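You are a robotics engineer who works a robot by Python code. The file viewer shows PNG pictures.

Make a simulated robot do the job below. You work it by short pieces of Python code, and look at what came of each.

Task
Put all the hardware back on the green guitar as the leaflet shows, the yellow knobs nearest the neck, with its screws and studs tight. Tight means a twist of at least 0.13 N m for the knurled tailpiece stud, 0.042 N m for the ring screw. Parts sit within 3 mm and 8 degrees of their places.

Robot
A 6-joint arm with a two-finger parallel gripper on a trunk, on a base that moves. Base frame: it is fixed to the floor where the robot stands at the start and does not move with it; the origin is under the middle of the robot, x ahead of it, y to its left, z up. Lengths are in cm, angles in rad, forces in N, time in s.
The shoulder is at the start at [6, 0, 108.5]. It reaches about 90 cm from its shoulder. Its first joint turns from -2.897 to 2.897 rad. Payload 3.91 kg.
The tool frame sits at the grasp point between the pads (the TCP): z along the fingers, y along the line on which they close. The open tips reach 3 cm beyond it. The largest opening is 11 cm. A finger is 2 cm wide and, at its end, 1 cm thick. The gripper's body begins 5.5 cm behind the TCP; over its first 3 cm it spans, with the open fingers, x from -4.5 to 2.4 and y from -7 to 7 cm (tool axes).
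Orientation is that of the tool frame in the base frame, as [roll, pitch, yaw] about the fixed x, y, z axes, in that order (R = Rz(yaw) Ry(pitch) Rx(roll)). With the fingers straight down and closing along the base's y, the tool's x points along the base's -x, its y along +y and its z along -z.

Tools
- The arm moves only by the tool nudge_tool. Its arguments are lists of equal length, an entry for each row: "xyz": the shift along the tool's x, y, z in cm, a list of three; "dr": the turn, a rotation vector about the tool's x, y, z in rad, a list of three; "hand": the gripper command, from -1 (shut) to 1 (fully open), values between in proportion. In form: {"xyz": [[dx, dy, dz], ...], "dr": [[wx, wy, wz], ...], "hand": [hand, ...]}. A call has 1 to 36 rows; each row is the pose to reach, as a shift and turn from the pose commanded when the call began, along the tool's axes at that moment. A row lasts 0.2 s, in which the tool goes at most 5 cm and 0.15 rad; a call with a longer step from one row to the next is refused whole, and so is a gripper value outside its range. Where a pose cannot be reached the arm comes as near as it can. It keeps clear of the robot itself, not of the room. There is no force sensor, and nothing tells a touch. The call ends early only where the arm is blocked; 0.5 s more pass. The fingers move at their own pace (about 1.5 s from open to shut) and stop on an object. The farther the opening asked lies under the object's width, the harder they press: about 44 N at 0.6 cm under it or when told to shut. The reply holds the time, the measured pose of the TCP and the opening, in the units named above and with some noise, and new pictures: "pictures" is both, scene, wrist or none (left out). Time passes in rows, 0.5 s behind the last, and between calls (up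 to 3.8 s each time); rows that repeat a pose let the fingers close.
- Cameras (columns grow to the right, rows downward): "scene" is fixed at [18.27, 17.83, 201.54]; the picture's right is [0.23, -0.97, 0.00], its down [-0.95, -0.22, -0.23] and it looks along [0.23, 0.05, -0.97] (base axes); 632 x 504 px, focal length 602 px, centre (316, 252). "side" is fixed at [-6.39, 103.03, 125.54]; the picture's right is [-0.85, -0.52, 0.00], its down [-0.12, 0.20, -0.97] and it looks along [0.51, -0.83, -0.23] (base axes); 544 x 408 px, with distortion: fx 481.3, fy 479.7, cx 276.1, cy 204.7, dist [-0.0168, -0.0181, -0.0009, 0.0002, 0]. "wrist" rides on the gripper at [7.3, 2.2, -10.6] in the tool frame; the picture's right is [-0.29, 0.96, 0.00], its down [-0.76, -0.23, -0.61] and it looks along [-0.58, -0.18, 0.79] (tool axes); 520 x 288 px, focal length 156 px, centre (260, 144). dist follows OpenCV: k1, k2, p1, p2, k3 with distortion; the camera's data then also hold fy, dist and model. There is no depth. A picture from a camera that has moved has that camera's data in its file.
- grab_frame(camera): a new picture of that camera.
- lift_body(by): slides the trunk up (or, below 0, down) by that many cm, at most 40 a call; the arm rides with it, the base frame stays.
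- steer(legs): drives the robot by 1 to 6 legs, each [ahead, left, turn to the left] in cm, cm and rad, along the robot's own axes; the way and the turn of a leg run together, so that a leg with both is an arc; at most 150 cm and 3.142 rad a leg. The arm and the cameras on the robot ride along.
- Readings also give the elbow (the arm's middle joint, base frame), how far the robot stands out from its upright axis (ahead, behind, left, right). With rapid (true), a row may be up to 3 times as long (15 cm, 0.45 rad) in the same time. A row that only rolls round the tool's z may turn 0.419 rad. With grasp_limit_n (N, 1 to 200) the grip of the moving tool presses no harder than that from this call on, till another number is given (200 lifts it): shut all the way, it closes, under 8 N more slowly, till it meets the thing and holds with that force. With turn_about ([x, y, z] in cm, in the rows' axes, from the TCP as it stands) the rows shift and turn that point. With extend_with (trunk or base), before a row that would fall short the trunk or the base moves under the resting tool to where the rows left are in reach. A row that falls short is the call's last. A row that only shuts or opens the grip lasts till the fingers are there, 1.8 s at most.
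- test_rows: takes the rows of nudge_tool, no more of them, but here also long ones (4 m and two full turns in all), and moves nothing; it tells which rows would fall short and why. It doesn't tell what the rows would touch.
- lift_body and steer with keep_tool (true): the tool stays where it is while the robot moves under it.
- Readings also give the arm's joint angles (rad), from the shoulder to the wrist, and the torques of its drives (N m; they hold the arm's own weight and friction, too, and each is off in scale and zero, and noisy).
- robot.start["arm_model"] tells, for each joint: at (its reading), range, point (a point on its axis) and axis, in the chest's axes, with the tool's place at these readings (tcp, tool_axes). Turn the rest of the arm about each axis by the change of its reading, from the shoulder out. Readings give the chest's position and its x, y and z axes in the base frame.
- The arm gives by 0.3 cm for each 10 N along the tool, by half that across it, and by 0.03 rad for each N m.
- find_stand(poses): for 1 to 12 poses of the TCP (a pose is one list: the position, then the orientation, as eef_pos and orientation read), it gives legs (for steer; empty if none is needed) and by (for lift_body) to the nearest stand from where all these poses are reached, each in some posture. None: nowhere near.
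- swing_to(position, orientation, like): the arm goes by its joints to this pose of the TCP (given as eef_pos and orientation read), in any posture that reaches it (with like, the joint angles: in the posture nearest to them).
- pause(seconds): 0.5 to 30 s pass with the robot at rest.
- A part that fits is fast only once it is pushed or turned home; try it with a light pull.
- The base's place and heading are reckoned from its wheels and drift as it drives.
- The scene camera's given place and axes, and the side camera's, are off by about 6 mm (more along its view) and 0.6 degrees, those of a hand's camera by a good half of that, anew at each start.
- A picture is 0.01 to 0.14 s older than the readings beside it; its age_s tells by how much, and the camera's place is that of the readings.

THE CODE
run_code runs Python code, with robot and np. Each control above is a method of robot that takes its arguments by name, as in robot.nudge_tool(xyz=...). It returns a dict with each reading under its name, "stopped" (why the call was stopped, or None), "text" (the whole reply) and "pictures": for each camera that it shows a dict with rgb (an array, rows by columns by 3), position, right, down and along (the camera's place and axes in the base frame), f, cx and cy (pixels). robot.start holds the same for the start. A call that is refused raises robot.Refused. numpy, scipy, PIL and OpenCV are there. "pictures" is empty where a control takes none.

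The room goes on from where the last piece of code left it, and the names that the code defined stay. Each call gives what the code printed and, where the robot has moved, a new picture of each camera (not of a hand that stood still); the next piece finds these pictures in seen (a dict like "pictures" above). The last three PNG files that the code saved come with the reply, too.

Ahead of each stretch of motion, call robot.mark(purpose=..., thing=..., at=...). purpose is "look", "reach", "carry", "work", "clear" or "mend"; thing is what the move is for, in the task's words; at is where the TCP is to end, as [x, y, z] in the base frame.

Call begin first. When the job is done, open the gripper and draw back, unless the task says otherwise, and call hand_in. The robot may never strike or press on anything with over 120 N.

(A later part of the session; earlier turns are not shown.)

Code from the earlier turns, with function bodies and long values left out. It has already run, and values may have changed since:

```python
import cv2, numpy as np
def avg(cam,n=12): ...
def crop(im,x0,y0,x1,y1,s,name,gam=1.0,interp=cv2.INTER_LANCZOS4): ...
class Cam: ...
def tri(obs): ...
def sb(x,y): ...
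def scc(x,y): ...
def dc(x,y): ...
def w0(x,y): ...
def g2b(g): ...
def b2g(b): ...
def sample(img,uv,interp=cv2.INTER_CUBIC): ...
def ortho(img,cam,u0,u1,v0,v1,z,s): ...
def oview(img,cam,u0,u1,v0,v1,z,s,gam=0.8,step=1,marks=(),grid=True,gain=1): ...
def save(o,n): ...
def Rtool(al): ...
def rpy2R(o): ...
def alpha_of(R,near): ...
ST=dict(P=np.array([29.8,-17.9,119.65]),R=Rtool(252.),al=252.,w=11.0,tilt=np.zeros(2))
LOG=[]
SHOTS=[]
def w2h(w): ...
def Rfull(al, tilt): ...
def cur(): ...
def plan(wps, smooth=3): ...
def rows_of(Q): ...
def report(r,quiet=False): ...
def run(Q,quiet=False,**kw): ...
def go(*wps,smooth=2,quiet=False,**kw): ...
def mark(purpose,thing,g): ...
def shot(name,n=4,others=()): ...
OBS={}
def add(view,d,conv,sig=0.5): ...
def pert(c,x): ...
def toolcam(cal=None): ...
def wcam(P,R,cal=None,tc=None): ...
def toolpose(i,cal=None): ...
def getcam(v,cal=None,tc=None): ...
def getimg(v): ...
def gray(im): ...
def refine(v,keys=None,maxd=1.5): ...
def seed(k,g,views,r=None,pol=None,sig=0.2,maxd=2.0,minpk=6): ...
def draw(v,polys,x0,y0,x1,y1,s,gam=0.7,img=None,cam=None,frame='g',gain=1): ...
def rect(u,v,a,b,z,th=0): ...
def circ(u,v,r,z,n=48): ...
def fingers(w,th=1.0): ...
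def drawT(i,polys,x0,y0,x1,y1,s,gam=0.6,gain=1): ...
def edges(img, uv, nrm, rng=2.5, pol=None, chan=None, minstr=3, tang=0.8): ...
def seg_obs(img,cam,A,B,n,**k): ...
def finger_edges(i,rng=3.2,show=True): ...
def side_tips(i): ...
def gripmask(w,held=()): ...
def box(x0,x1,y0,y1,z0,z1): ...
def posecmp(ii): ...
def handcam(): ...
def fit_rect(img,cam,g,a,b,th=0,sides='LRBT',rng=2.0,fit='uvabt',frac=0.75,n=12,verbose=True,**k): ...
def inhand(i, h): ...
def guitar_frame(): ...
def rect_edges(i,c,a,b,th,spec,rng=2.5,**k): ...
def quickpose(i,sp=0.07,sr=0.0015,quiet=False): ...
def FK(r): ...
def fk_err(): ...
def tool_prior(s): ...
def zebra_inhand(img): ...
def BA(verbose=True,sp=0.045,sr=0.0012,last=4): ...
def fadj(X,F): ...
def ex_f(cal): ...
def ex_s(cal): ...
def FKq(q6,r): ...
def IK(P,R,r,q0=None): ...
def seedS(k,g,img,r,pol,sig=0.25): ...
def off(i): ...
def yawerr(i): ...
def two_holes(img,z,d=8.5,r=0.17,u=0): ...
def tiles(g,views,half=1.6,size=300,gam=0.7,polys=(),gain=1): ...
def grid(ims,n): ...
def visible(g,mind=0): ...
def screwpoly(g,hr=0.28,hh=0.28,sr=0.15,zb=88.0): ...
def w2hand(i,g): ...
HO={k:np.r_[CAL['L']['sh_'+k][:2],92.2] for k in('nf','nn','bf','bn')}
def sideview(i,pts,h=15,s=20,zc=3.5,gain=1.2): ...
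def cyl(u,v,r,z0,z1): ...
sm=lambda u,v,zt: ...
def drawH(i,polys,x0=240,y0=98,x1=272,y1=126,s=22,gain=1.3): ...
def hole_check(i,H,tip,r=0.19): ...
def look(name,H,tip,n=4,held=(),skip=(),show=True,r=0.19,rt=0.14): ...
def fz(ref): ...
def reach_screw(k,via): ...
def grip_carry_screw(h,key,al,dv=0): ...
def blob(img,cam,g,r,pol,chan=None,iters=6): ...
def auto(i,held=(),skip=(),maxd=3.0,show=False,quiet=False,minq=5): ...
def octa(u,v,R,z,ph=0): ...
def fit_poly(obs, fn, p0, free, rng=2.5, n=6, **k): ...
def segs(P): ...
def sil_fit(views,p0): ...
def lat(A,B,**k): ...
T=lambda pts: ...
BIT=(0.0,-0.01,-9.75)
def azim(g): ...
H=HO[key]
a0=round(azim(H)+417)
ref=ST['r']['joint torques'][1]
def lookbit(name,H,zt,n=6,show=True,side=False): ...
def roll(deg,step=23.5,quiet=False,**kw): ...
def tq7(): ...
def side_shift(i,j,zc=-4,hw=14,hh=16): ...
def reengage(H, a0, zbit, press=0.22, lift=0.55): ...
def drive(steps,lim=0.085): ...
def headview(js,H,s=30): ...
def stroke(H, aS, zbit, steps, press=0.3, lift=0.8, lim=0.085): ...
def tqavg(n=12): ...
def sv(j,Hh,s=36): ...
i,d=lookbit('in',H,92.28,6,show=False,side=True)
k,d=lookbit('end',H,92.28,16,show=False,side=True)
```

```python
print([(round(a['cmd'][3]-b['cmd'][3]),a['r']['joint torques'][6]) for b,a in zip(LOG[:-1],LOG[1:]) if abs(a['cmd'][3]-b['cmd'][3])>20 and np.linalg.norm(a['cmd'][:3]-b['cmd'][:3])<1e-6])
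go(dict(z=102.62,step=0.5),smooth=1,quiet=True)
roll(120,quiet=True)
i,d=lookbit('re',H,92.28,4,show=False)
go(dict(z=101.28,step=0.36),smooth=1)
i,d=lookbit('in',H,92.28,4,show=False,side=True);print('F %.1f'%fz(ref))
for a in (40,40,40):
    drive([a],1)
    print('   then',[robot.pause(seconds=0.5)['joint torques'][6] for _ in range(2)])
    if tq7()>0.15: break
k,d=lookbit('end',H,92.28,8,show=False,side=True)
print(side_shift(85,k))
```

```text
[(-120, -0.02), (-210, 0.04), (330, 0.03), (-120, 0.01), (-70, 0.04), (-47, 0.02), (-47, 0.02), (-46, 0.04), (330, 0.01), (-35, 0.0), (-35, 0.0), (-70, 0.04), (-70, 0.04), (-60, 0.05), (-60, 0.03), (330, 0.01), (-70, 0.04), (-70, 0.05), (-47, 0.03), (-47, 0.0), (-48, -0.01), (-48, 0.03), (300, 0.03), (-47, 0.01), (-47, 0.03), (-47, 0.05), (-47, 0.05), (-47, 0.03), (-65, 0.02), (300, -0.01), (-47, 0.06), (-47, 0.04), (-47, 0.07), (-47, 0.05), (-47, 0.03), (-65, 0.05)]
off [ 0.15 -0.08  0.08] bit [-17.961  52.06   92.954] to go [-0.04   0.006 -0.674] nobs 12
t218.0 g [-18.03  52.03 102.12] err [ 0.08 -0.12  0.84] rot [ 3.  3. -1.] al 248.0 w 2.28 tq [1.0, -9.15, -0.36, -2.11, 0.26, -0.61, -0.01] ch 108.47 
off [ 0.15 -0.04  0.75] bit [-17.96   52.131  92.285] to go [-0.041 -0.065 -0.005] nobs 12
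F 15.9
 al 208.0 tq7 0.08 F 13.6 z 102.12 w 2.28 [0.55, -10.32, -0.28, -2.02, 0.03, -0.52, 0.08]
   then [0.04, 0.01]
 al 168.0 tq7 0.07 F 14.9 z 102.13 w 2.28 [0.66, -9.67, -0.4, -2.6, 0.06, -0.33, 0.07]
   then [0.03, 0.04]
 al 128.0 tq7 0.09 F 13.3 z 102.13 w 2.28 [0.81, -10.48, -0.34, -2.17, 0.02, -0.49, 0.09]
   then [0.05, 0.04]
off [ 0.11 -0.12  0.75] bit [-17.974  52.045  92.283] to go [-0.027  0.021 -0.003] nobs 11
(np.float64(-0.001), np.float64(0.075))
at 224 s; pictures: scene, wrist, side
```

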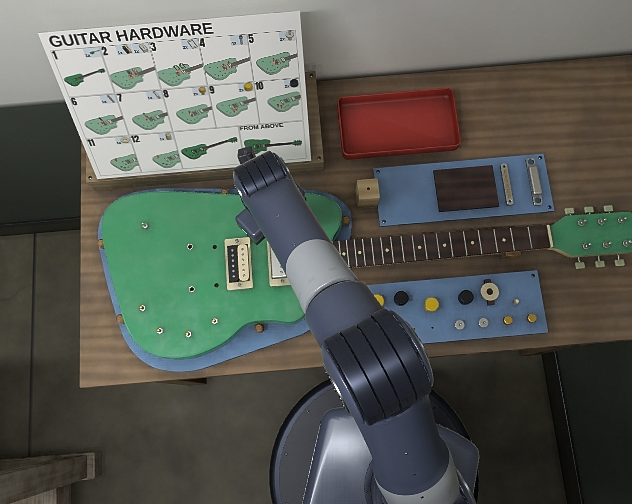

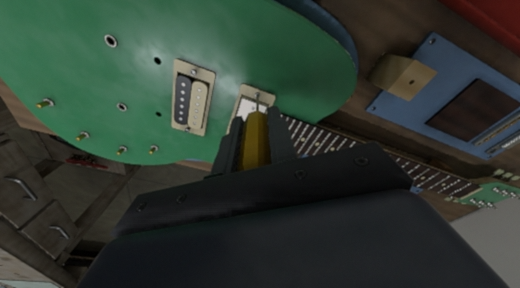

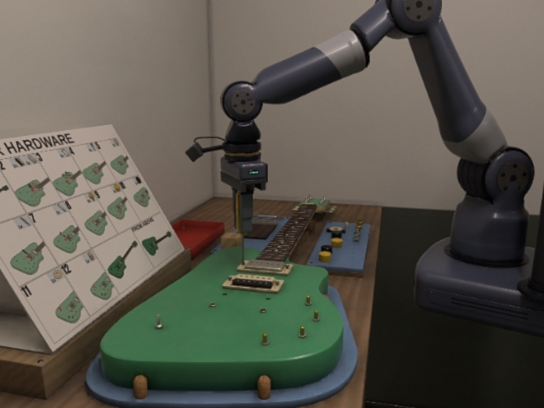

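```python
for j in range(66,len(SHOTS)):
    s=SHOTS[j];print(j,s['name'],s['log']['cmd'][:4].round(2),'bit',inhand(j,BIT).round(2),'tq2',s['log']['r']['joint torques'][1],'nobs',sum(k[0]==j for k in OBS))
print({k:(np.round(v,3).tolist(),round(azim(v)+417)) for k,v in HO.items()})
```

```text
66 d1a [-18.06  52.13 102.85 458.  ] bit [-18.01  52.02  93.13] tq2 -17.18 nobs 12
67 d1b [-18.06  52.15 102.35 458.  ] bit [-17.99  52.05  92.67] tq2 -16.76 nobs 13
68 d1c [-18.06  52.15 102.15 458.  ] bit [-18.    52.03  92.66] tq2 -15.23 nobs 13
69 d1d [-18.06  52.15 102.15 338.  ] bit [-18.    52.13  92.64] tq2 -16.49 nobs 14
70 d1e [-18.06  52.15 102.05 128.  ] bit [-17.97  52.04  92.52] tq2 -15.13 nobs 11
71 d1f [-18.06  52.15 102.6  458.  ] bit [-17.86  52.06  92.91] tq2 -17.82 nobs 14
72 d1g [-18.11  52.15 101.98 458.  ] bit [-18.    52.03  92.49] tq2 -14.76 nobs 13
73 d1h [-18.1   52.17 101.9  128.  ] bit [-17.98  52.04  92.43] tq2 -14.97 nobs 11
74 re [-18.1   52.17 102.45 458.  ] bit [-17.99  52.08  92.74] tq2 -17.86 nobs 13
75 in [-18.1   52.17 101.88 458.  ] bit [-17.99  52.04  92.56] tq2 -12.28 nobs 13
76 d1j [-18.1   52.17 101.88 388.  ] bit [-18.02  52.05  92.53] tq2 -12.88 nobs 2
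77 d1k [-18.1   52.17 101.88 128.  ] bit [-17.97  52.03  92.49] tq2 -14.43 nobs 11
78 d1l [-18.1   52.17 102.68 458.  ] bit [-17.98  52.08  93.04] tq2 -17.62 nobs 13
79 in [-18.1   52.17 101.85 458.  ] bit [-18.01  52.04  92.37] tq2 -14.55 nobs 14
80 t [-18.1   52.17 101.85 318.  ] bit [-18.    52.13  92.36] tq2 -14.82 nobs 15
81 t [-18.1   52.17 101.85 128.  ] bit [-17.97  52.04  92.32] tq2 -15.42 nobs 11
82 re [-18.1   52.17 102.65 428.  ] bit [-17.96  52.01  92.96] tq2 -17.52 nobs 4
83 in [-18.12  52.2  101.81 428.  ] bit [-18.02  52.04  92.31] tq2 -14.39 nobs 4
84 end [-18.12  52.2  101.81 128.  ] bit [-17.98  52.03  92.28] tq2 -15.47 nobs 11
85 rest [-18.12  52.2  101.81 128.  ] bit [-18.    52.01  92.27] tq2 -15.47 nobs 0
86 re [-18.1   52.17 102.68 428.  ] bit [-17.99  52.11  92.95] tq2 -17.6 nobs 4
87 in [-18.1   52.15 101.61 428.  ] bit [-18.02  52.05  92.29] tq2 -12.69 nobs 4
88 t [-18.1   52.15 101.61 334.  ] bit [-18.    52.12  92.3 ] tq2 -12.75 nobs 14
89 end [-18.1   52.15 101.61 128.  ] bit [-17.98  52.03  92.28] tq2 -13.55 nobs 11
90 re [-18.1   52.15 102.62 248.  ] bit [-17.96  52.06  92.95] tq2 -17.47 nobs 12
91 in [-18.1   52.15 101.28 248.  ] bit [-17.96  52.13  92.28] tq2 -9.15 nobs 12
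92 end [-18.1   52.15 101.28 128.  ] bit [-17.97  52.04  92.28] tq2 -10.48 nobs 11
{'nf': ([-18.001, 52.066, 92.2], 458), 'nn': ([-17.955, 43.589, 92.2], 463), 'bf': ([-25.989, 52.06, 92.2], 466), 'bn': ([-25.959, 43.557, 92.2], 471)}
at 224 s; pictures: none, as the robot has not moved
```

```python
def runU(Q,quiet=True,**kw):
    # rows with no tilt, unwrapped roll
    Q=np.array(Q);assert len(Q)<=36,len(Q)
    xyz=[(ST['R'].T@(g2b(q[:3])-ST['P'])).round(5).tolist() for q in Q];dr=[[0,0,float(-np.radians(q[3]-ST['al']))] for q in Q]
    r=robot.nudge_tool(xyz=xyz,dr=dr,hand=[w2h(q[4]) for q in Q],**kw)
    q=Q[-1];ST.update(P=g2b(q[:3]),R=Rfull(q[3],q[5:7]),al=q[3],w=q[4]);ST['r']=r;report(r,quiet and not r['stopped'])
    if r['stopped']: print(r['text']); raise RuntimeError('stopped')
    return r
OFFS=np.array([0.10,-0.09])
def transit(key):
    global H,a0
    H=HO[key];a0=round(azim(H)+417);uv=H[:2]-OFFS
    mark('reach','ring screw',np.r_[H[:2],102.9])
    al=ST['al'];p=cur()[:2]
    Q=plan([dict(z=103.2,step=0.7),dict(z=103.8,uv=p+(uv-p)*0.15,al=al+(a0-al)*0.15,astep=20),dict(uv=p+(uv-p)*0.9,al=al+(a0-al)*0.9,astep=23),dict(uv=uv,z=103.3,al=a0,n=2,astep=20),dict(z=102.85,n=1)],2)
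    runU(Q,quiet=False,rapid=True)
transit('bf');ref=ST['r']['joint torques'][1]
i,d=lookbit('bf0',H,92.85,6,side=True)
```

```text
t228.6 g [-25.92  52.02 102.88] err [ 0.16 -0.13  0.03] rot [-2. -1. -2.] al 466.0 w 2.28 tq [1.17, -18.57, -0.37, -6.37, 0.06, -0.07, 0.04] ch 108.48 
shot 93 d3 d4 bh_f th_f th_n np0 np1 np2 np3 np4 np5 wb5
off [ 0.09 -0.08  0.07] bit [-26.     52.046  93.165] to go [ 0.011  0.014 -0.315] nobs 12
at 229 s; pictures: scene, wrist, side, a.png
```

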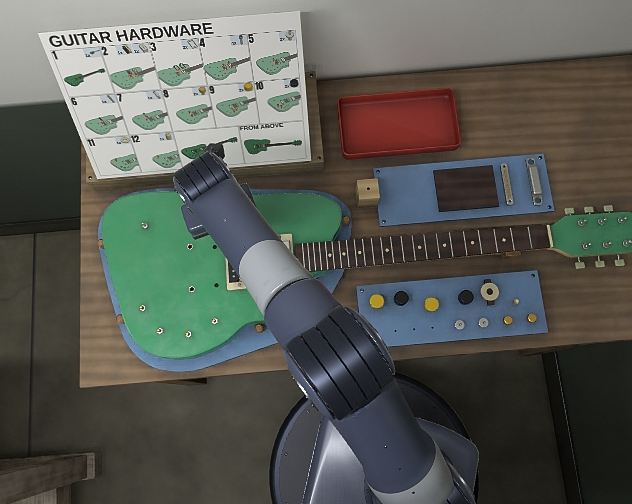

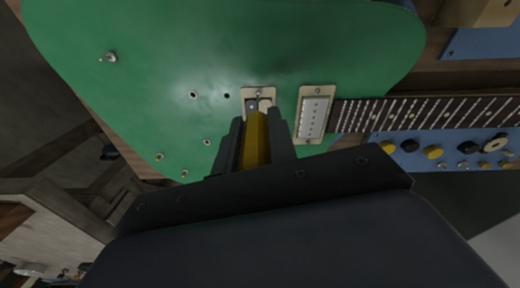

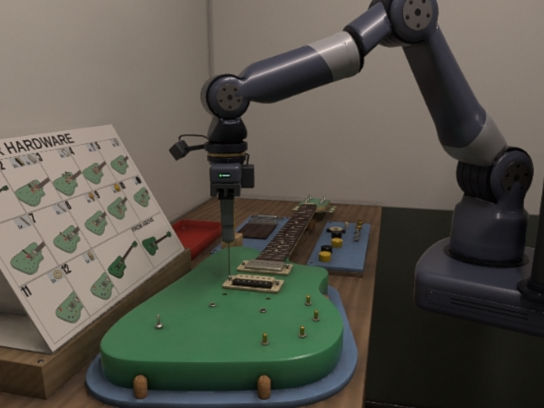

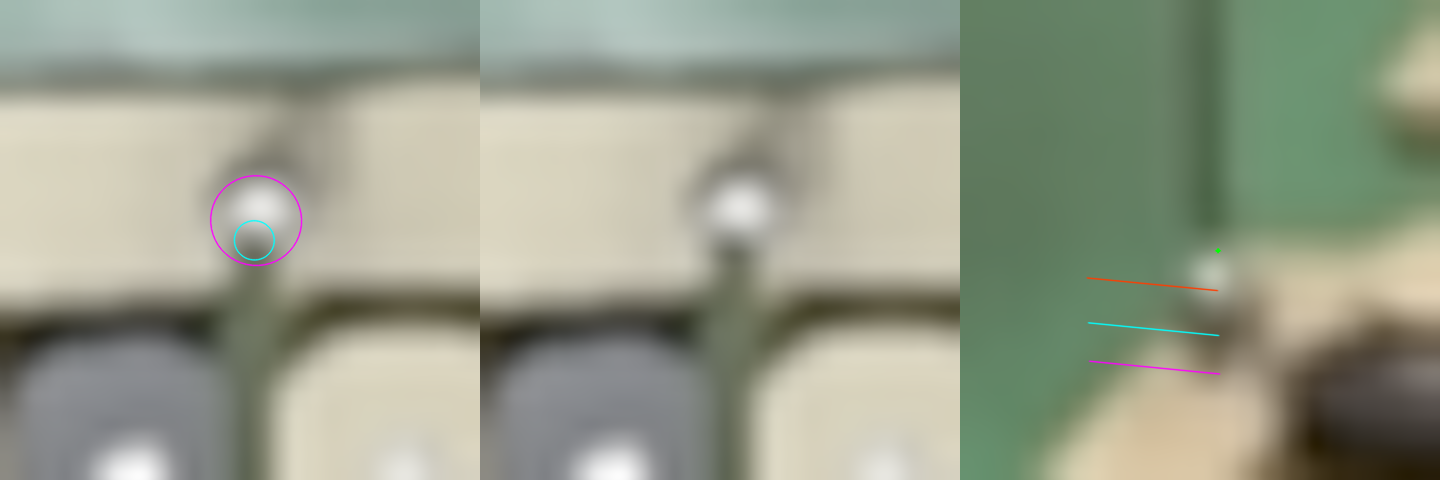

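```python
mark('work','ring screw',np.r_[H[:2],102.1])
go(dict(z=101.9,step=0.32),smooth=1)
i,d=lookbit('in',H,92.56,4,show=False,side=True);print('F %.1f'%fz(ref))
assert 92.45<inhand(i,BIT)[2]<92.8
drive([330],1)
k,d=lookbit('end',H,92.5,4,show=False,side=True)
save(headview([i-1,i,k],H,24),'a.png')
```

```text
t229.3 g [-26.06  51.96 102.27] err [ 0.03 -0.19  0.37] rot [-2. -4. -3.] al 466.0 w 2.28 tq [0.06, -13.88, -0.5, -4.42, 0.29, -0.5, 0.06] ch 108.51 
off [ 0.08 -0.12  0.39] bit [-25.978  52.007  92.538] to go [-0.012  0.053  0.022] nobs 12
F 8.7
 al 136.0 tq7 0.05 F 4.4 z 102.21 w 2.28 [1.22, -16.17, -0.27, -4.99, -0.32, -0.65, 0.05]
off [ 0.13 -0.11  0.34] bit [-25.958  52.003  92.489] to go [-0.032  0.057  0.011] nobs 5
at 233 s; pictures: scene, wrist, side, a.png
```

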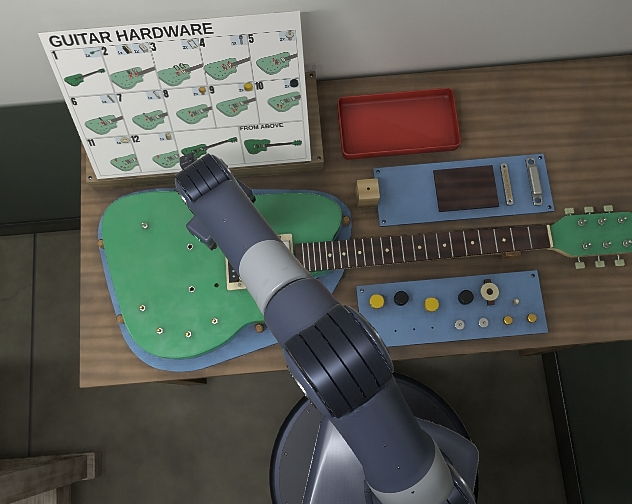

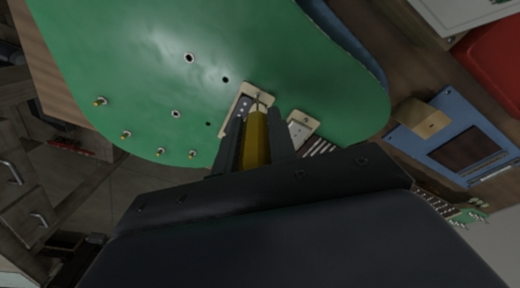

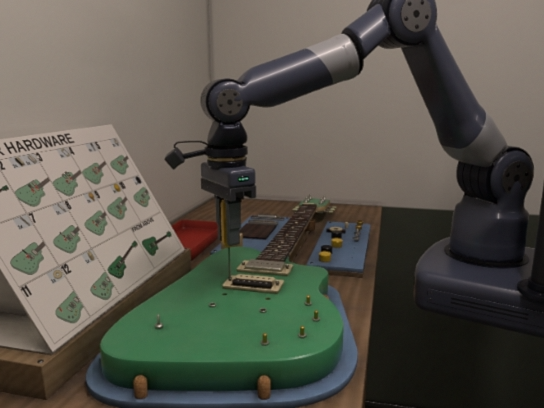

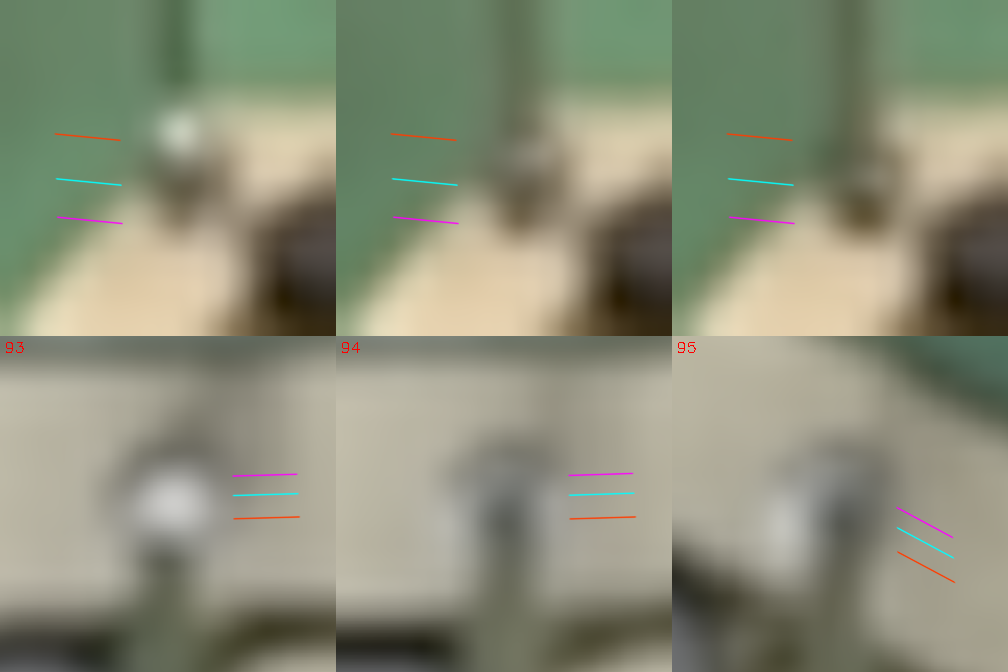

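```python
def back(aS,zc):
    return runU(plan([dict(z=zc,step=0.55),dict(al=aS,astep=23.7)],1))
def fwd(c,zc,deg):
    return runU(plan([dict(uv=cur()[:2]+c,z=zc,step=0.38),dict(n=1),dict(al=ST['al']-deg,astep=23.7)],1))
def stroke(zb,deg=330,press=0.45,aS=None,clear=0.68):
    # zb: seated height of the bit before this stroke
    back(aS or a0,zb+9.75-0.06+clear)
    i,d=lookbit('re',H,zb,4,show=False)
    assert np.abs(d[:2]).max()<0.16,d
    c=np.where(abs(d[:2])>0.045,d[:2]*0.5,0)
    fwd(c,cur()[2]+d[2]-press,deg)
    k,d=lookbit('end',H,zb,4,show=False,side=True);z=inhand(k,BIT)[2]
    print('  -> al',ST['al'],'tq7',tq7(),'F %.1f'%fz(ref),'bit z %.3f'%z);return k,z
ks=[k]
for zb in (92.48,92.415,92.35):
    k,z=stroke(zb);ks.append(k)
print([side_shift(ks[0],j) for j in ks[1:]])
save(headview(ks,H,24),'a.png')
```

```text
off [ 0.17 -0.09  0.05] bit [-25.967  52.054  93.154] to go [-0.022  0.006 -0.674] nobs 12
off [ 0.09 -0.14  0.47] bit [-25.966  51.999  92.446] to go [-0.023  0.061  0.034] nobs 5
  -> al 136.0 tq7 0.05 F 7.9 bit z 92.446
off [ 0.1  -0.01  0.04] bit [-26.034  52.13   93.072] to go [ 0.044 -0.07  -0.657] nobs 12
off [ 0.11 -0.12  0.52] bit [-25.967  51.982  92.452] to go [-0.022  0.078 -0.037] nobs 5
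  -> al 136.0 tq7 0.03 F 9.2 bit z 92.452
off [ 0.1  -0.12 -0.  ] bit [-25.968  51.985  92.966] to go [-0.022  0.075 -0.616] nobs 12
off [ 0.08 -0.15  0.4 ] bit [-25.967  51.997  92.304] to go [-0.023  0.063  0.046] nobs 5
  -> al 136.0 tq7 0.03 F 5.6 bit z 92.304
[(np.float64(0.048), np.float64(0.007)), (np.float64(0.006), np.float64(0.027)), (np.float64(0.174), np.float64(0.014))]
at 256 s; pictures: scene, wrist, side, a.png
```

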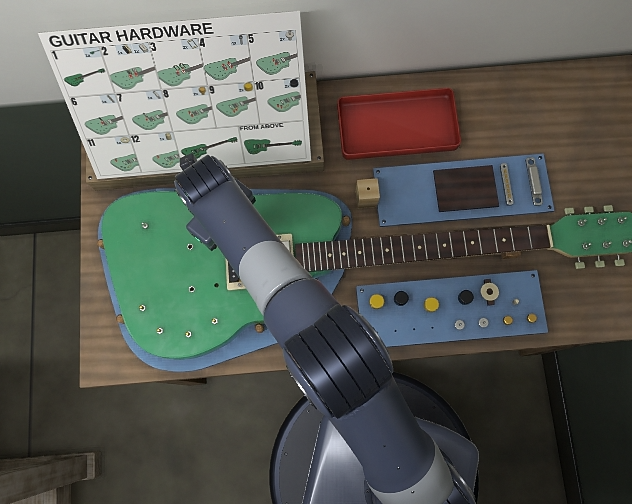

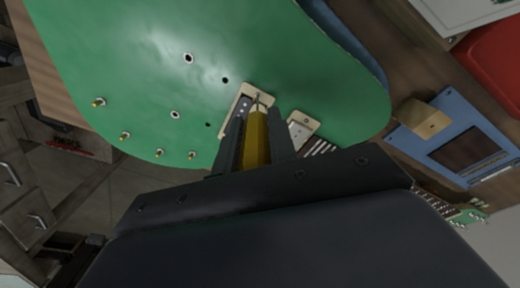

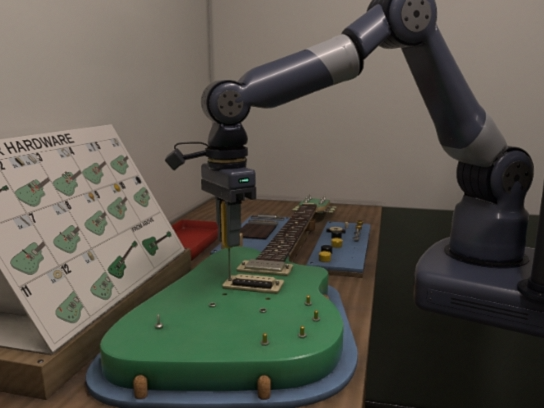

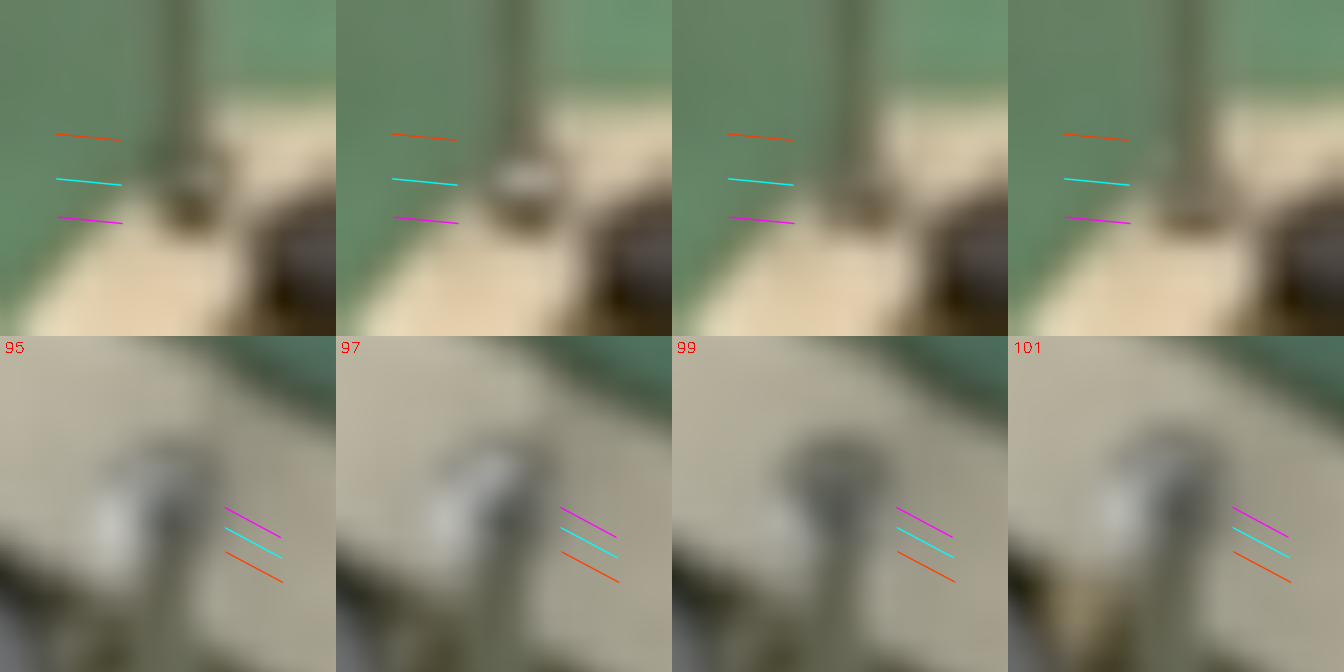

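```python
zb=92.30
back(a0,zb+9.75-0.06+0.68)
i,d=lookbit('re',H,zb,4,show=False)
c=np.where(abs(d[:2])>0.045,d[:2]*0.5,0)
go(dict(d=(c[0],c[1],d[2]-0.78),step=0.38),smooth=1)
i,d=lookbit('in',H,zb,6,show=False,side=True);print('F %.1f'%fz(ref))
TT=[]
for n in range(8):
    roll(-23.5,quiet=True);r=ST['r'];TT.append(tq7());print(ST['al'],'tq7',tq7(),'F %.1f'%fz(ref),'z',r['eef_pos'][2],'j7err %.3f'%(LOG[-1]['er'][2]))
    if tq7()>0.13: break
k,d=lookbit('end',H,zb,6,show=False,side=True)
```

```text
off [ 0.13 -0.1  -0.02] bit [-26.011  52.037  92.898] to go [ 0.022  0.023 -0.598] nobs 12
t260.9 g [-25.91  51.95 102.16] err [ 0.18 -0.21  0.87] rot [-4. -1. -1.] al 466.0 w 2.28 tq [1.17, -9.84, -0.33, -2.17, -0.08, -0.71, 0.01] ch 108.50 
off [ 0.12 -0.11  0.86] bit [-25.988  52.015  92.405] to go [-0.002  0.045 -0.105] nobs 12
F 16.2
442.5 tq7 0.03 F 15.1 z 102.16 j7err 0.002
419.0 tq7 0.06 F 16.3 z 102.15 j7err 0.003
395.5 tq7 -0.03 F 13.0 z 102.01 j7err 0.001
372.0 tq7 0.05 F 13.7 z 102.01 j7err -0.004
348.5 tq7 0.05 F 14.3 z 102.01 j7err 0.003
325.0 tq7 0.07 F 12.0 z 102.07 j7err 0.005
301.5 tq7 0.08 F 13.2 z 102.02 j7err 0.003
278.0 tq7 0.08 F 14.0 z 102.01 j7err 0.005
off [ 0.07 -0.    0.71] bit [-25.967  52.109  92.249] to go [-0.023 -0.049  0.051] nobs 16
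at 266 s; pictures: scene, wrist, side
```

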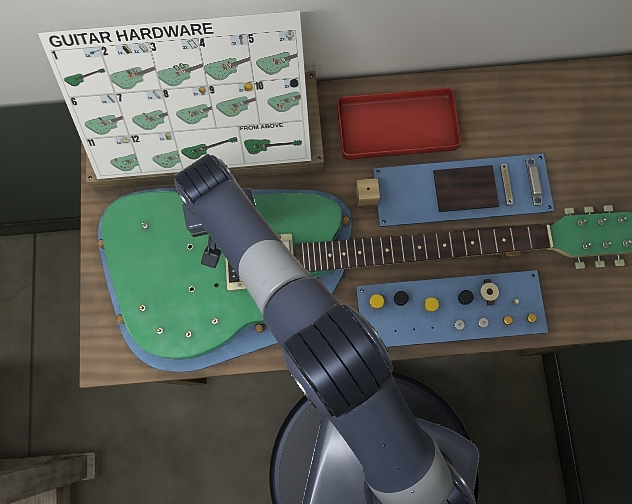

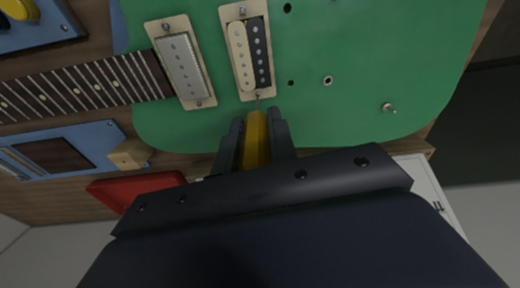

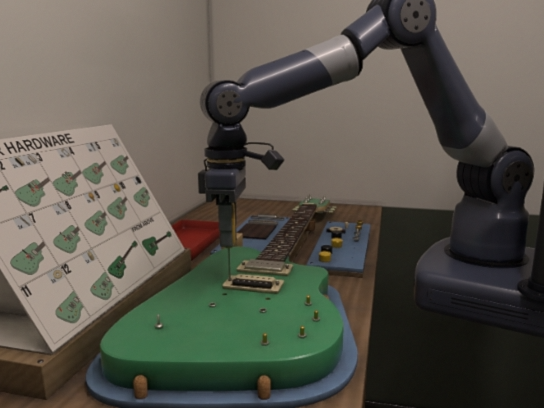

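```python
s0=shot('p',12,('side',));ka=len(SHOTS)-1
for n in range(3):
    roll(-20,quiet=True);r=ST['r'];TT.append(tq7());print(ST['al'],'tq7',tq7(),'F %.1f'%fz(ref),'z',r['eef_pos'][2],'j7err %.3f'%(LOG[-1]['er'][2]))
    shot('p',12,('side',))
    if tq7()>0.14: break
k,d=lookbit('end',H,zb,6,show=False,side=True)
for j in range(ka,k): auto(j,quiet=True);quickpose(j,quiet=True);print(inhand(j,BIT).round(3))
save(headview(range(ka,k),H,24),'a.png')
```

```text
258.0 tq7 0.05 F 13.9 z 102.01 j7err 0.001
238.0 tq7 0.05 F 12.5 z 102.01 j7err 0.007
218.0 tq7 0.09 F 13.5 z 102.05 j7err 0.005
off [ 0.14 -0.11  0.72] bit [-25.955  52.074  92.259] to go [-0.034 -0.014  0.041] nobs 12
[-25.967  52.109  92.249]
[-25.955  52.101  92.237]
[-25.942  52.088  92.244]
[-25.955  52.075  92.26 ]
at 268 s; pictures: scene, wrist, side, a.png
```

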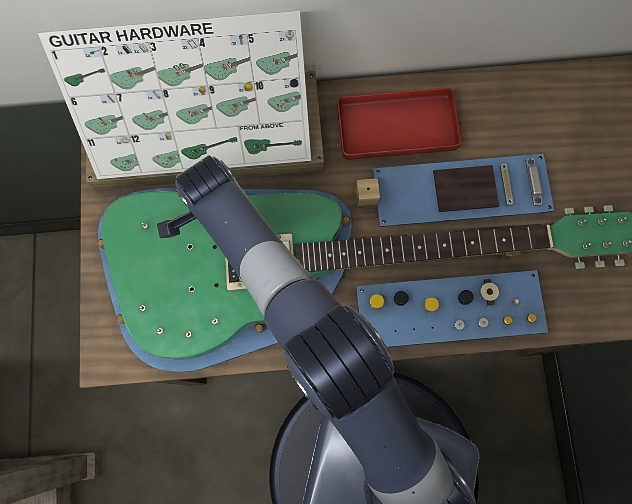

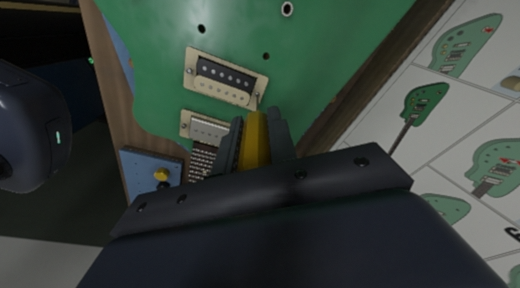

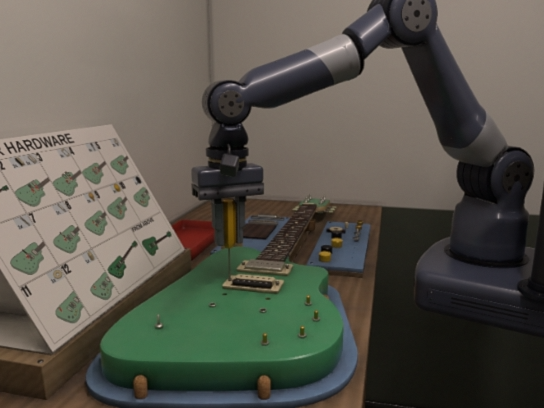

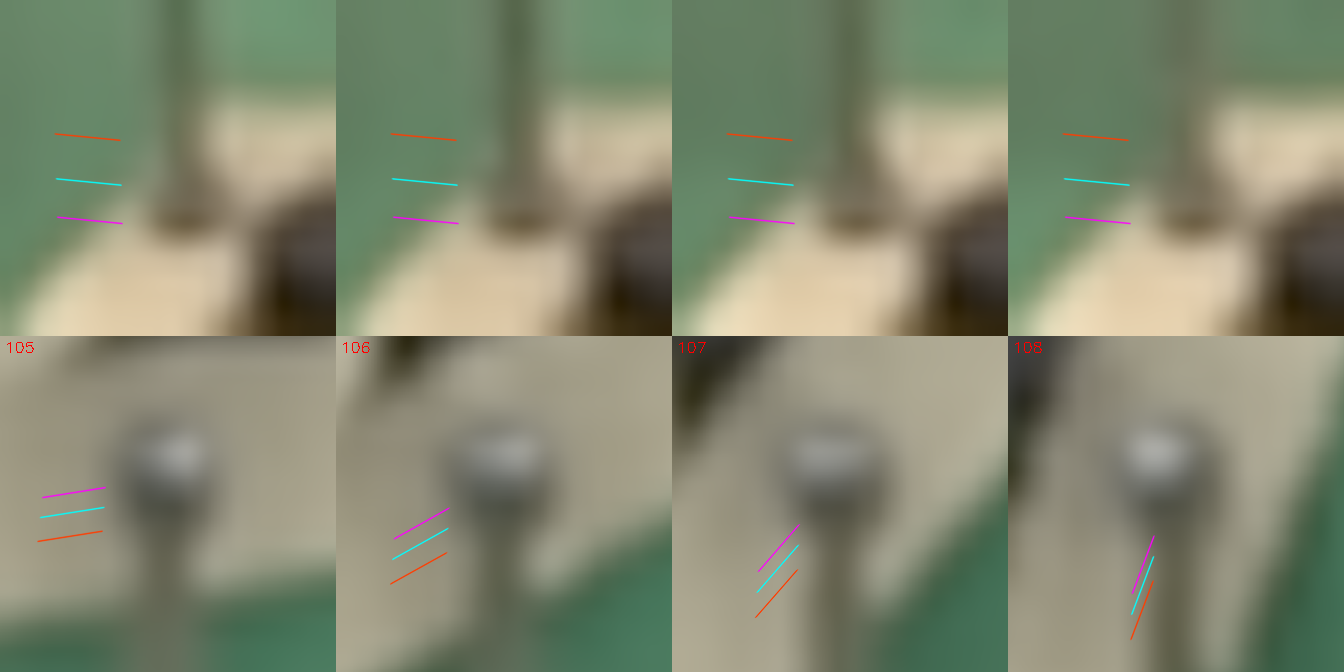

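```python
go(dict(d=(0,0,-0.33)),smooth=1)
drive([27,27,27],0.16)
k,d=lookbit('end',H,zb,8,show=False,side=True);print(side_shift(101,k))
save(headview([101,k],H,24),'a.png')
```

```text
t268.6 g [-25.98  52.03 102.05] err [ 0.1  -0.13  1.09] rot [5. 3. 3.] al 218.0 w 2.28 tq [0.59, -7.4, -0.38, -0.63, 0.15, -0.79, 0.11] ch 108.49 
 al 191.0 tq7 0.05 F 18.5 z 102.05 w 2.28 [0.5, -8.57, -0.32, -0.6, 0.13, -0.68, 0.05]
 al 164.0 tq7 0.05 F 19.4 z 102.05 w 2.28 [0.43, -8.05, -0.42, -1.22, 0.3, -1.12, 0.05]
 al 137.0 tq7 0.09 F 18.4 z 102.05 w 2.28 [0.88, -8.63, -0.32, -1.04, -0.11, -0.97, 0.09]
off [ 0.13 -0.1   1.05] bit [-25.96   52.008  92.267] to go [-0.03   0.052  0.033] nobs 5
(np.float64(0.001), np.float64(0.004))
at 271 s; pictures: scene, wrist, side, a.png
```

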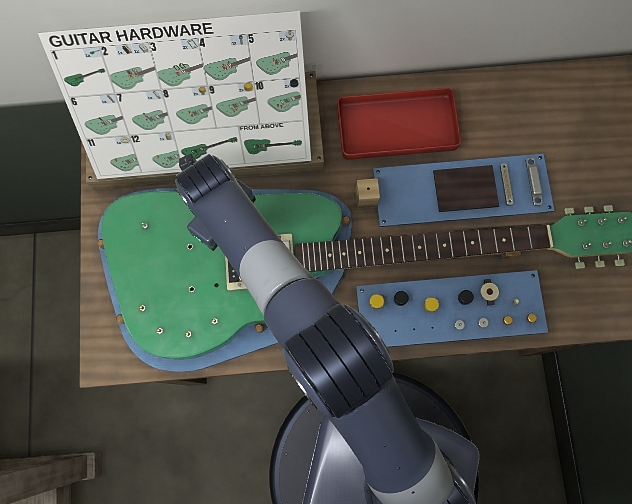

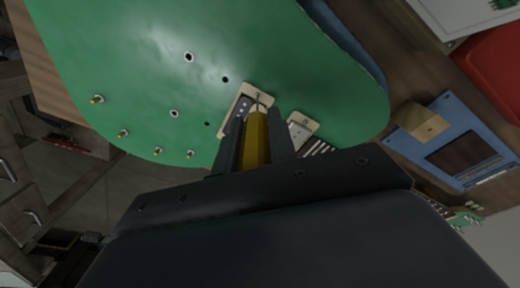

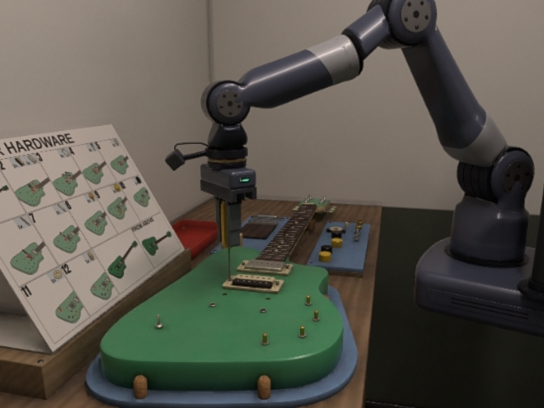

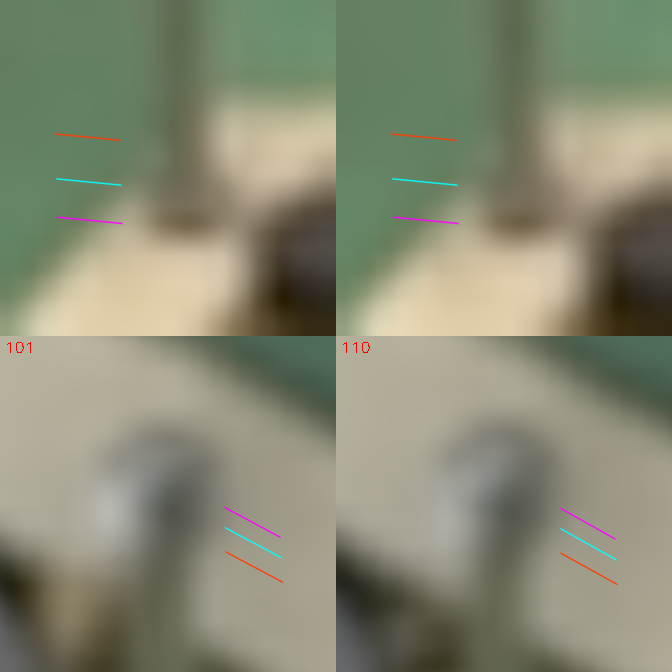

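```python
def transit(key):
    global H,a0
    H=HO[key];a0=round(azim(H)+417);uv=H[:2]-OFFS
    mark('reach','ring screw',np.r_[H[:2],102.9])
    al=ST['al'];p=cur()[:2]
    Q=plan([dict(z=103.3,step=0.8),dict(z=103.9,uv=p+(uv-p)*0.12,al=al+(a0-al)*0.12,astep=20),dict(uv=p+(uv-p)*0.9,al=al+(a0-al)*0.9,astep=23),dict(uv=uv,z=103.3,al=a0,n=2,astep=20),dict(z=102.85,n=1)],2)
    runU(Q,quiet=False,rapid=True)
transit('bn');ref=ST['r']['joint torques'][1]
i,d=lookbit('bn0',H,92.85,6,side=True)
```

```text
t276.1 g [-25.9   43.48 102.96] err [ 0.16 -0.17  0.11] rot [-3. -2.  0.] al 471.0 w 2.28 tq [1.36, -15.75, -0.36, -5.98, 0.15, -0.08, 0.06] ch 108.49 
shot 111 d2 d3 bh_f bh_n th_n np0 np1 np2 np3 np4 np5 wb0 wb1 wb2 wb3 wb4 wb5
off [ 0.09 -0.13  0.07] bit [-25.965  43.488  93.172] to go [ 0.006  0.069 -0.322] nobs 17
at 276 s; pictures: scene, wrist, side, a.png
```

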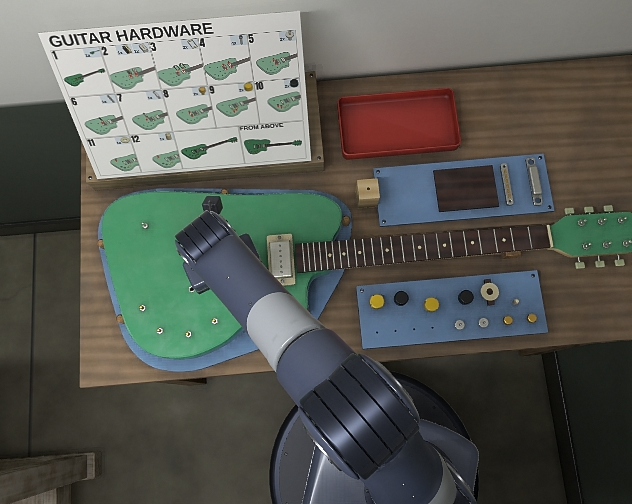

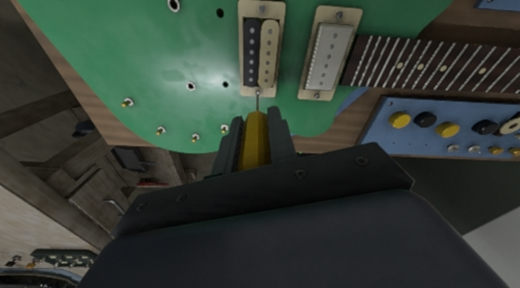

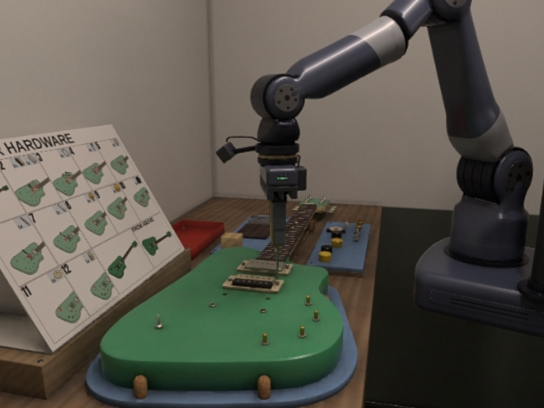

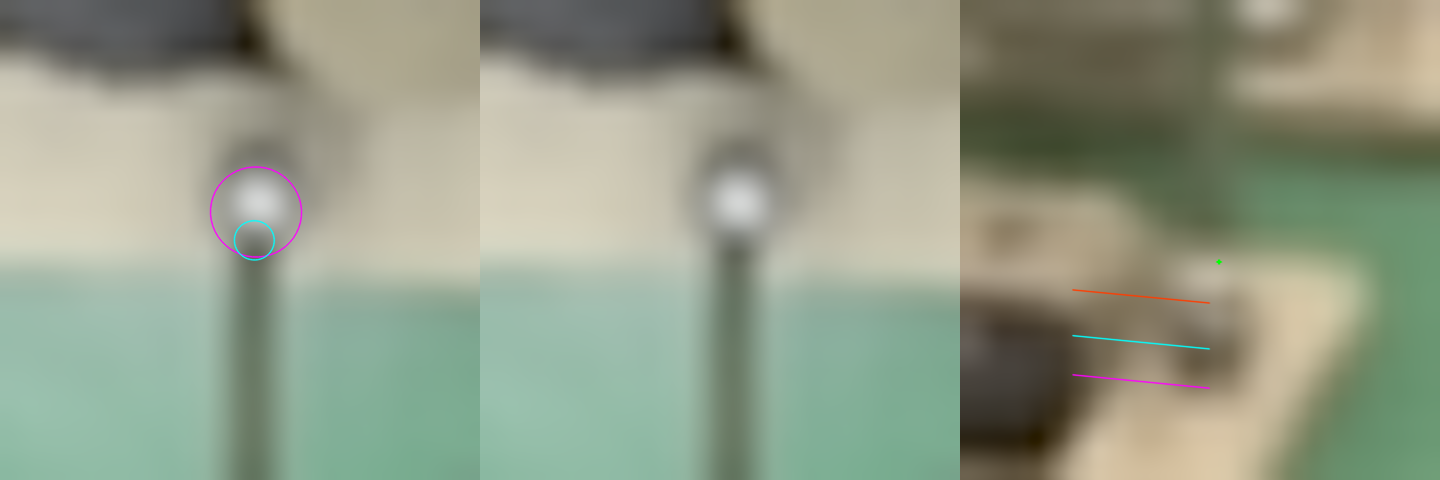

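```python
def drive_screw(d):
    mark('work','ring screw',np.r_[H[:2],102.1])
    c=np.where(abs(d[:2])>0.04,d[:2]*0.55,0)
    go(dict(uv=cur()[:2]+c,z=101.9,step=0.32),smooth=1)
    i,d=lookbit('in',H,92.56,4,show=False,side=True);print('F %.1f'%fz(ref))
    assert 92.45<inhand(i,BIT)[2]<92.8
    drive([330],1)
    k,d=lookbit('end',H,92.5,4,show=False,side=True);ks=[k]
    assert 92.4<inhand(k,BIT)[2]<92.68
    for zb in (92.48,92.415,92.35):
        k,z=stroke(zb,press=0.65);ks.append(k)
    print([side_shift(ks[0],j) for j in ks[1:]])
    save(headview(ks,H,24),'a.png');return ks
ks=drive_screw(d)
```

```text
t277.0 g [-25.88  43.43 102.23] err [ 0.18 -0.25  0.33] rot [-7. -2. -1.] al 471.0 w 2.28 tq [1.04, -11.14, -0.41, -4.21, -0.05, -0.45, 0.06] ch 108.52 
off [ 0.12 -0.11  0.39] bit [-25.939  43.508  92.542] to go [-0.02   0.049  0.018] nobs 17
F 9.8
 al 141.0 tq7 -0.03 F 7.2 z 102.24 w 2.28 [1.03, -12.37, -0.36, -4.96, 0.15, -0.49, -0.03]
off [ 0.12 -0.1   0.34] bit [-25.918  43.521  92.486] to go [-0.041  0.037  0.014] nobs 14
off [ 0.13 -0.09  0.  ] bit [-25.945  43.587  93.101] to go [-0.014 -0.03  -0.621] nobs 17
off [ 0.16 -0.14  0.6 ] bit [-25.919  43.521  92.433] to go [-0.04   0.036  0.047] nobs 15
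  -> al 141.0 tq7 0.04 F 13.9 bit z 92.433
off [ 0.09 -0.12  0.15] bit [-25.966  43.585  93.185] to go [ 0.007 -0.028 -0.77 ] nobs 17
off [ 0.1  -0.15  0.72] bit [-25.93   43.519  92.34 ] to go [-0.03   0.038  0.075] nobs 14
  -> al 141.0 tq7 0.01 F 14.3 bit z 92.340
off [ 0.06 -0.1   0.09] bit [-26.005  43.586  93.055] to go [ 0.046 -0.028 -0.705] nobs 17
off [ 0.07 -0.1   0.67] bit [-25.927  43.526  92.29 ] to go [-0.033  0.031  0.06 ] nobs 15
  -> al 141.0 tq7 0.03 F 12.8 bit z 92.290
[(np.float64(0.009), np.float64(-0.0)), (np.float64(0.094), np.float64(0.001)), (np.float64(0.099), np.float64(0.0))]
at 305 s; pictures: scene, wrist, side, a.png
```

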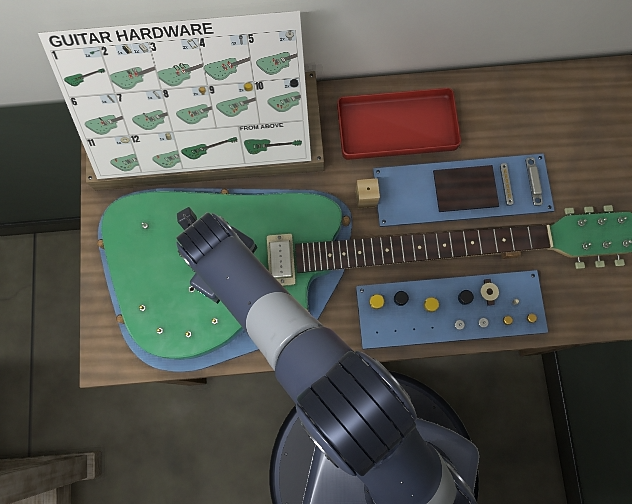

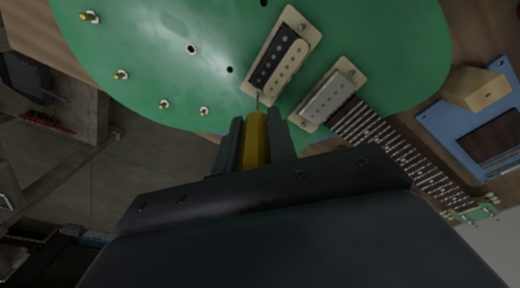

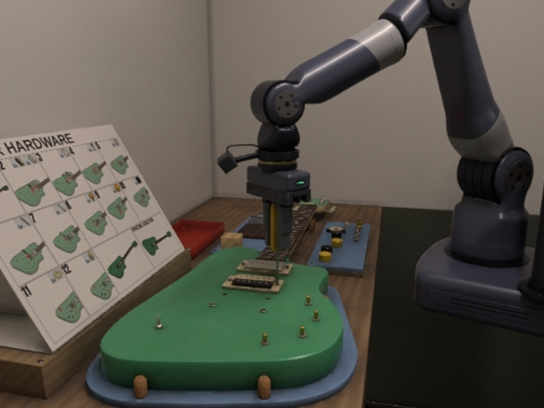

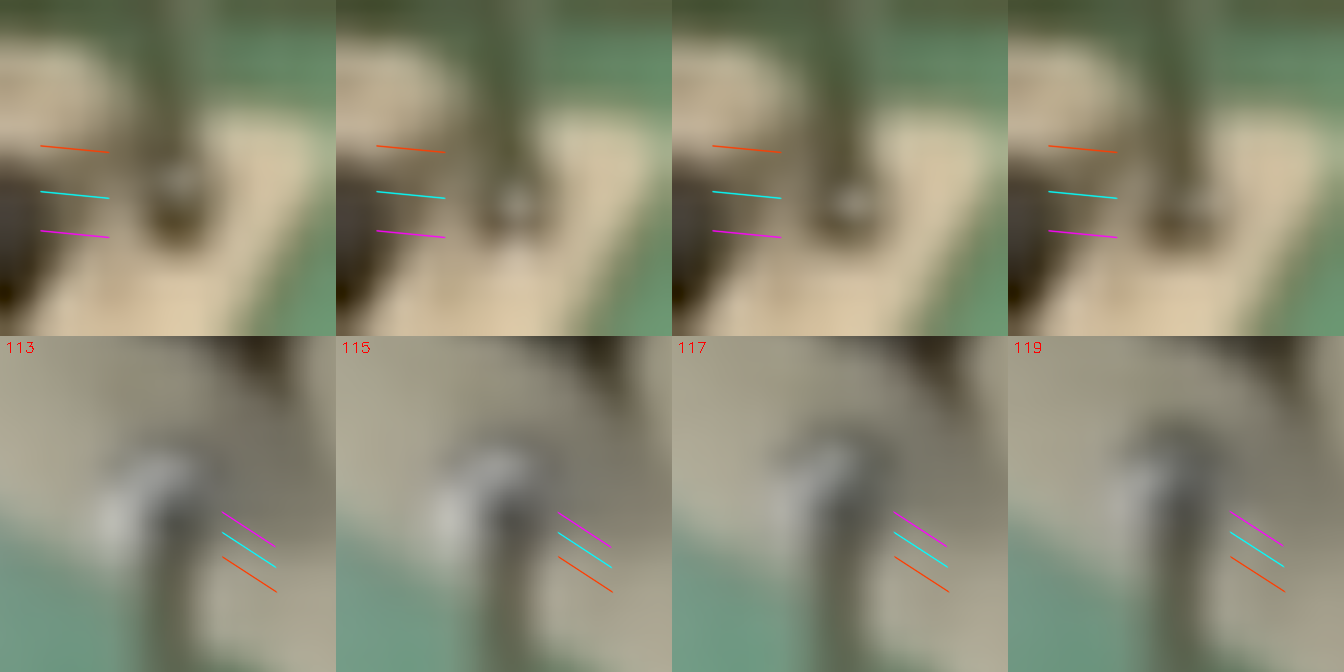

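```python
def finish(zb=92.28):
    back(ST['al']+300,zb+9.75-0.06+0.68)
    i,d=lookbit('re',H,zb,4,show=False)
    assert np.abs(d[:2]).max()<0.16,d
    c=np.where(abs(d[:2])>0.045,d[:2]*0.5,0)
    fwd(c,cur()[2]+d[2]-0.85,118);T=[tq7()];print(' al',ST['al'],'tq7',tq7(),'F %.1f'%fz(ref),'z',ST['r']['eef_pos'][2])
    for a in (47,45,45,45):
        drive([a],1);T.append(tq7())
        if len(T)>=3 and np.mean(T[-3:])>0.062 and min(T[-3:])>0.03: break
    k,d=lookbit('end',H,zb,8,show=False,side=True);return k,T
k,T=finish();print(T)
save(headview([ks[-1],k],H,24),'a.png')
```

```text
off [ 0.2  -0.07  0.12] bit [-25.862  43.599  93.018] to go [-0.098 -0.041 -0.738] nobs 15
 al 323.0 tq7 0.03 F 20.1 z 102.02
 al 276.0 tq7 0.02 F 18.6 z 102.02 w 2.28 [1.02, -7.02, -0.45, -1.28, 0.25, -0.89, 0.02]
 al 231.0 tq7 0.1 F 19.9 z 102.02 w 2.28 [0.97, -6.41, -0.45, -1.54, 0.04, -0.55, 0.1]
 al 186.0 tq7 0.11 F 18.5 z 102.01 w 2.28 [0.48, -7.04, -0.46, -2.12, 0.22, -1.13, 0.11]
 al 141.0 tq7 0.08 F 20.8 z 102.01 w 2.28 [0.79, -5.97, -0.41, -1.8, 0.27, -1.08, 0.08]
off [ 0.1  -0.11  0.94] bit [-25.93   43.529  92.248] to go [-0.029  0.028  0.032] nobs 14
[0.03, 0.02, 0.1, 0.11, 0.08]
at 315 s; pictures: scene, wrist, side, a.png
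```

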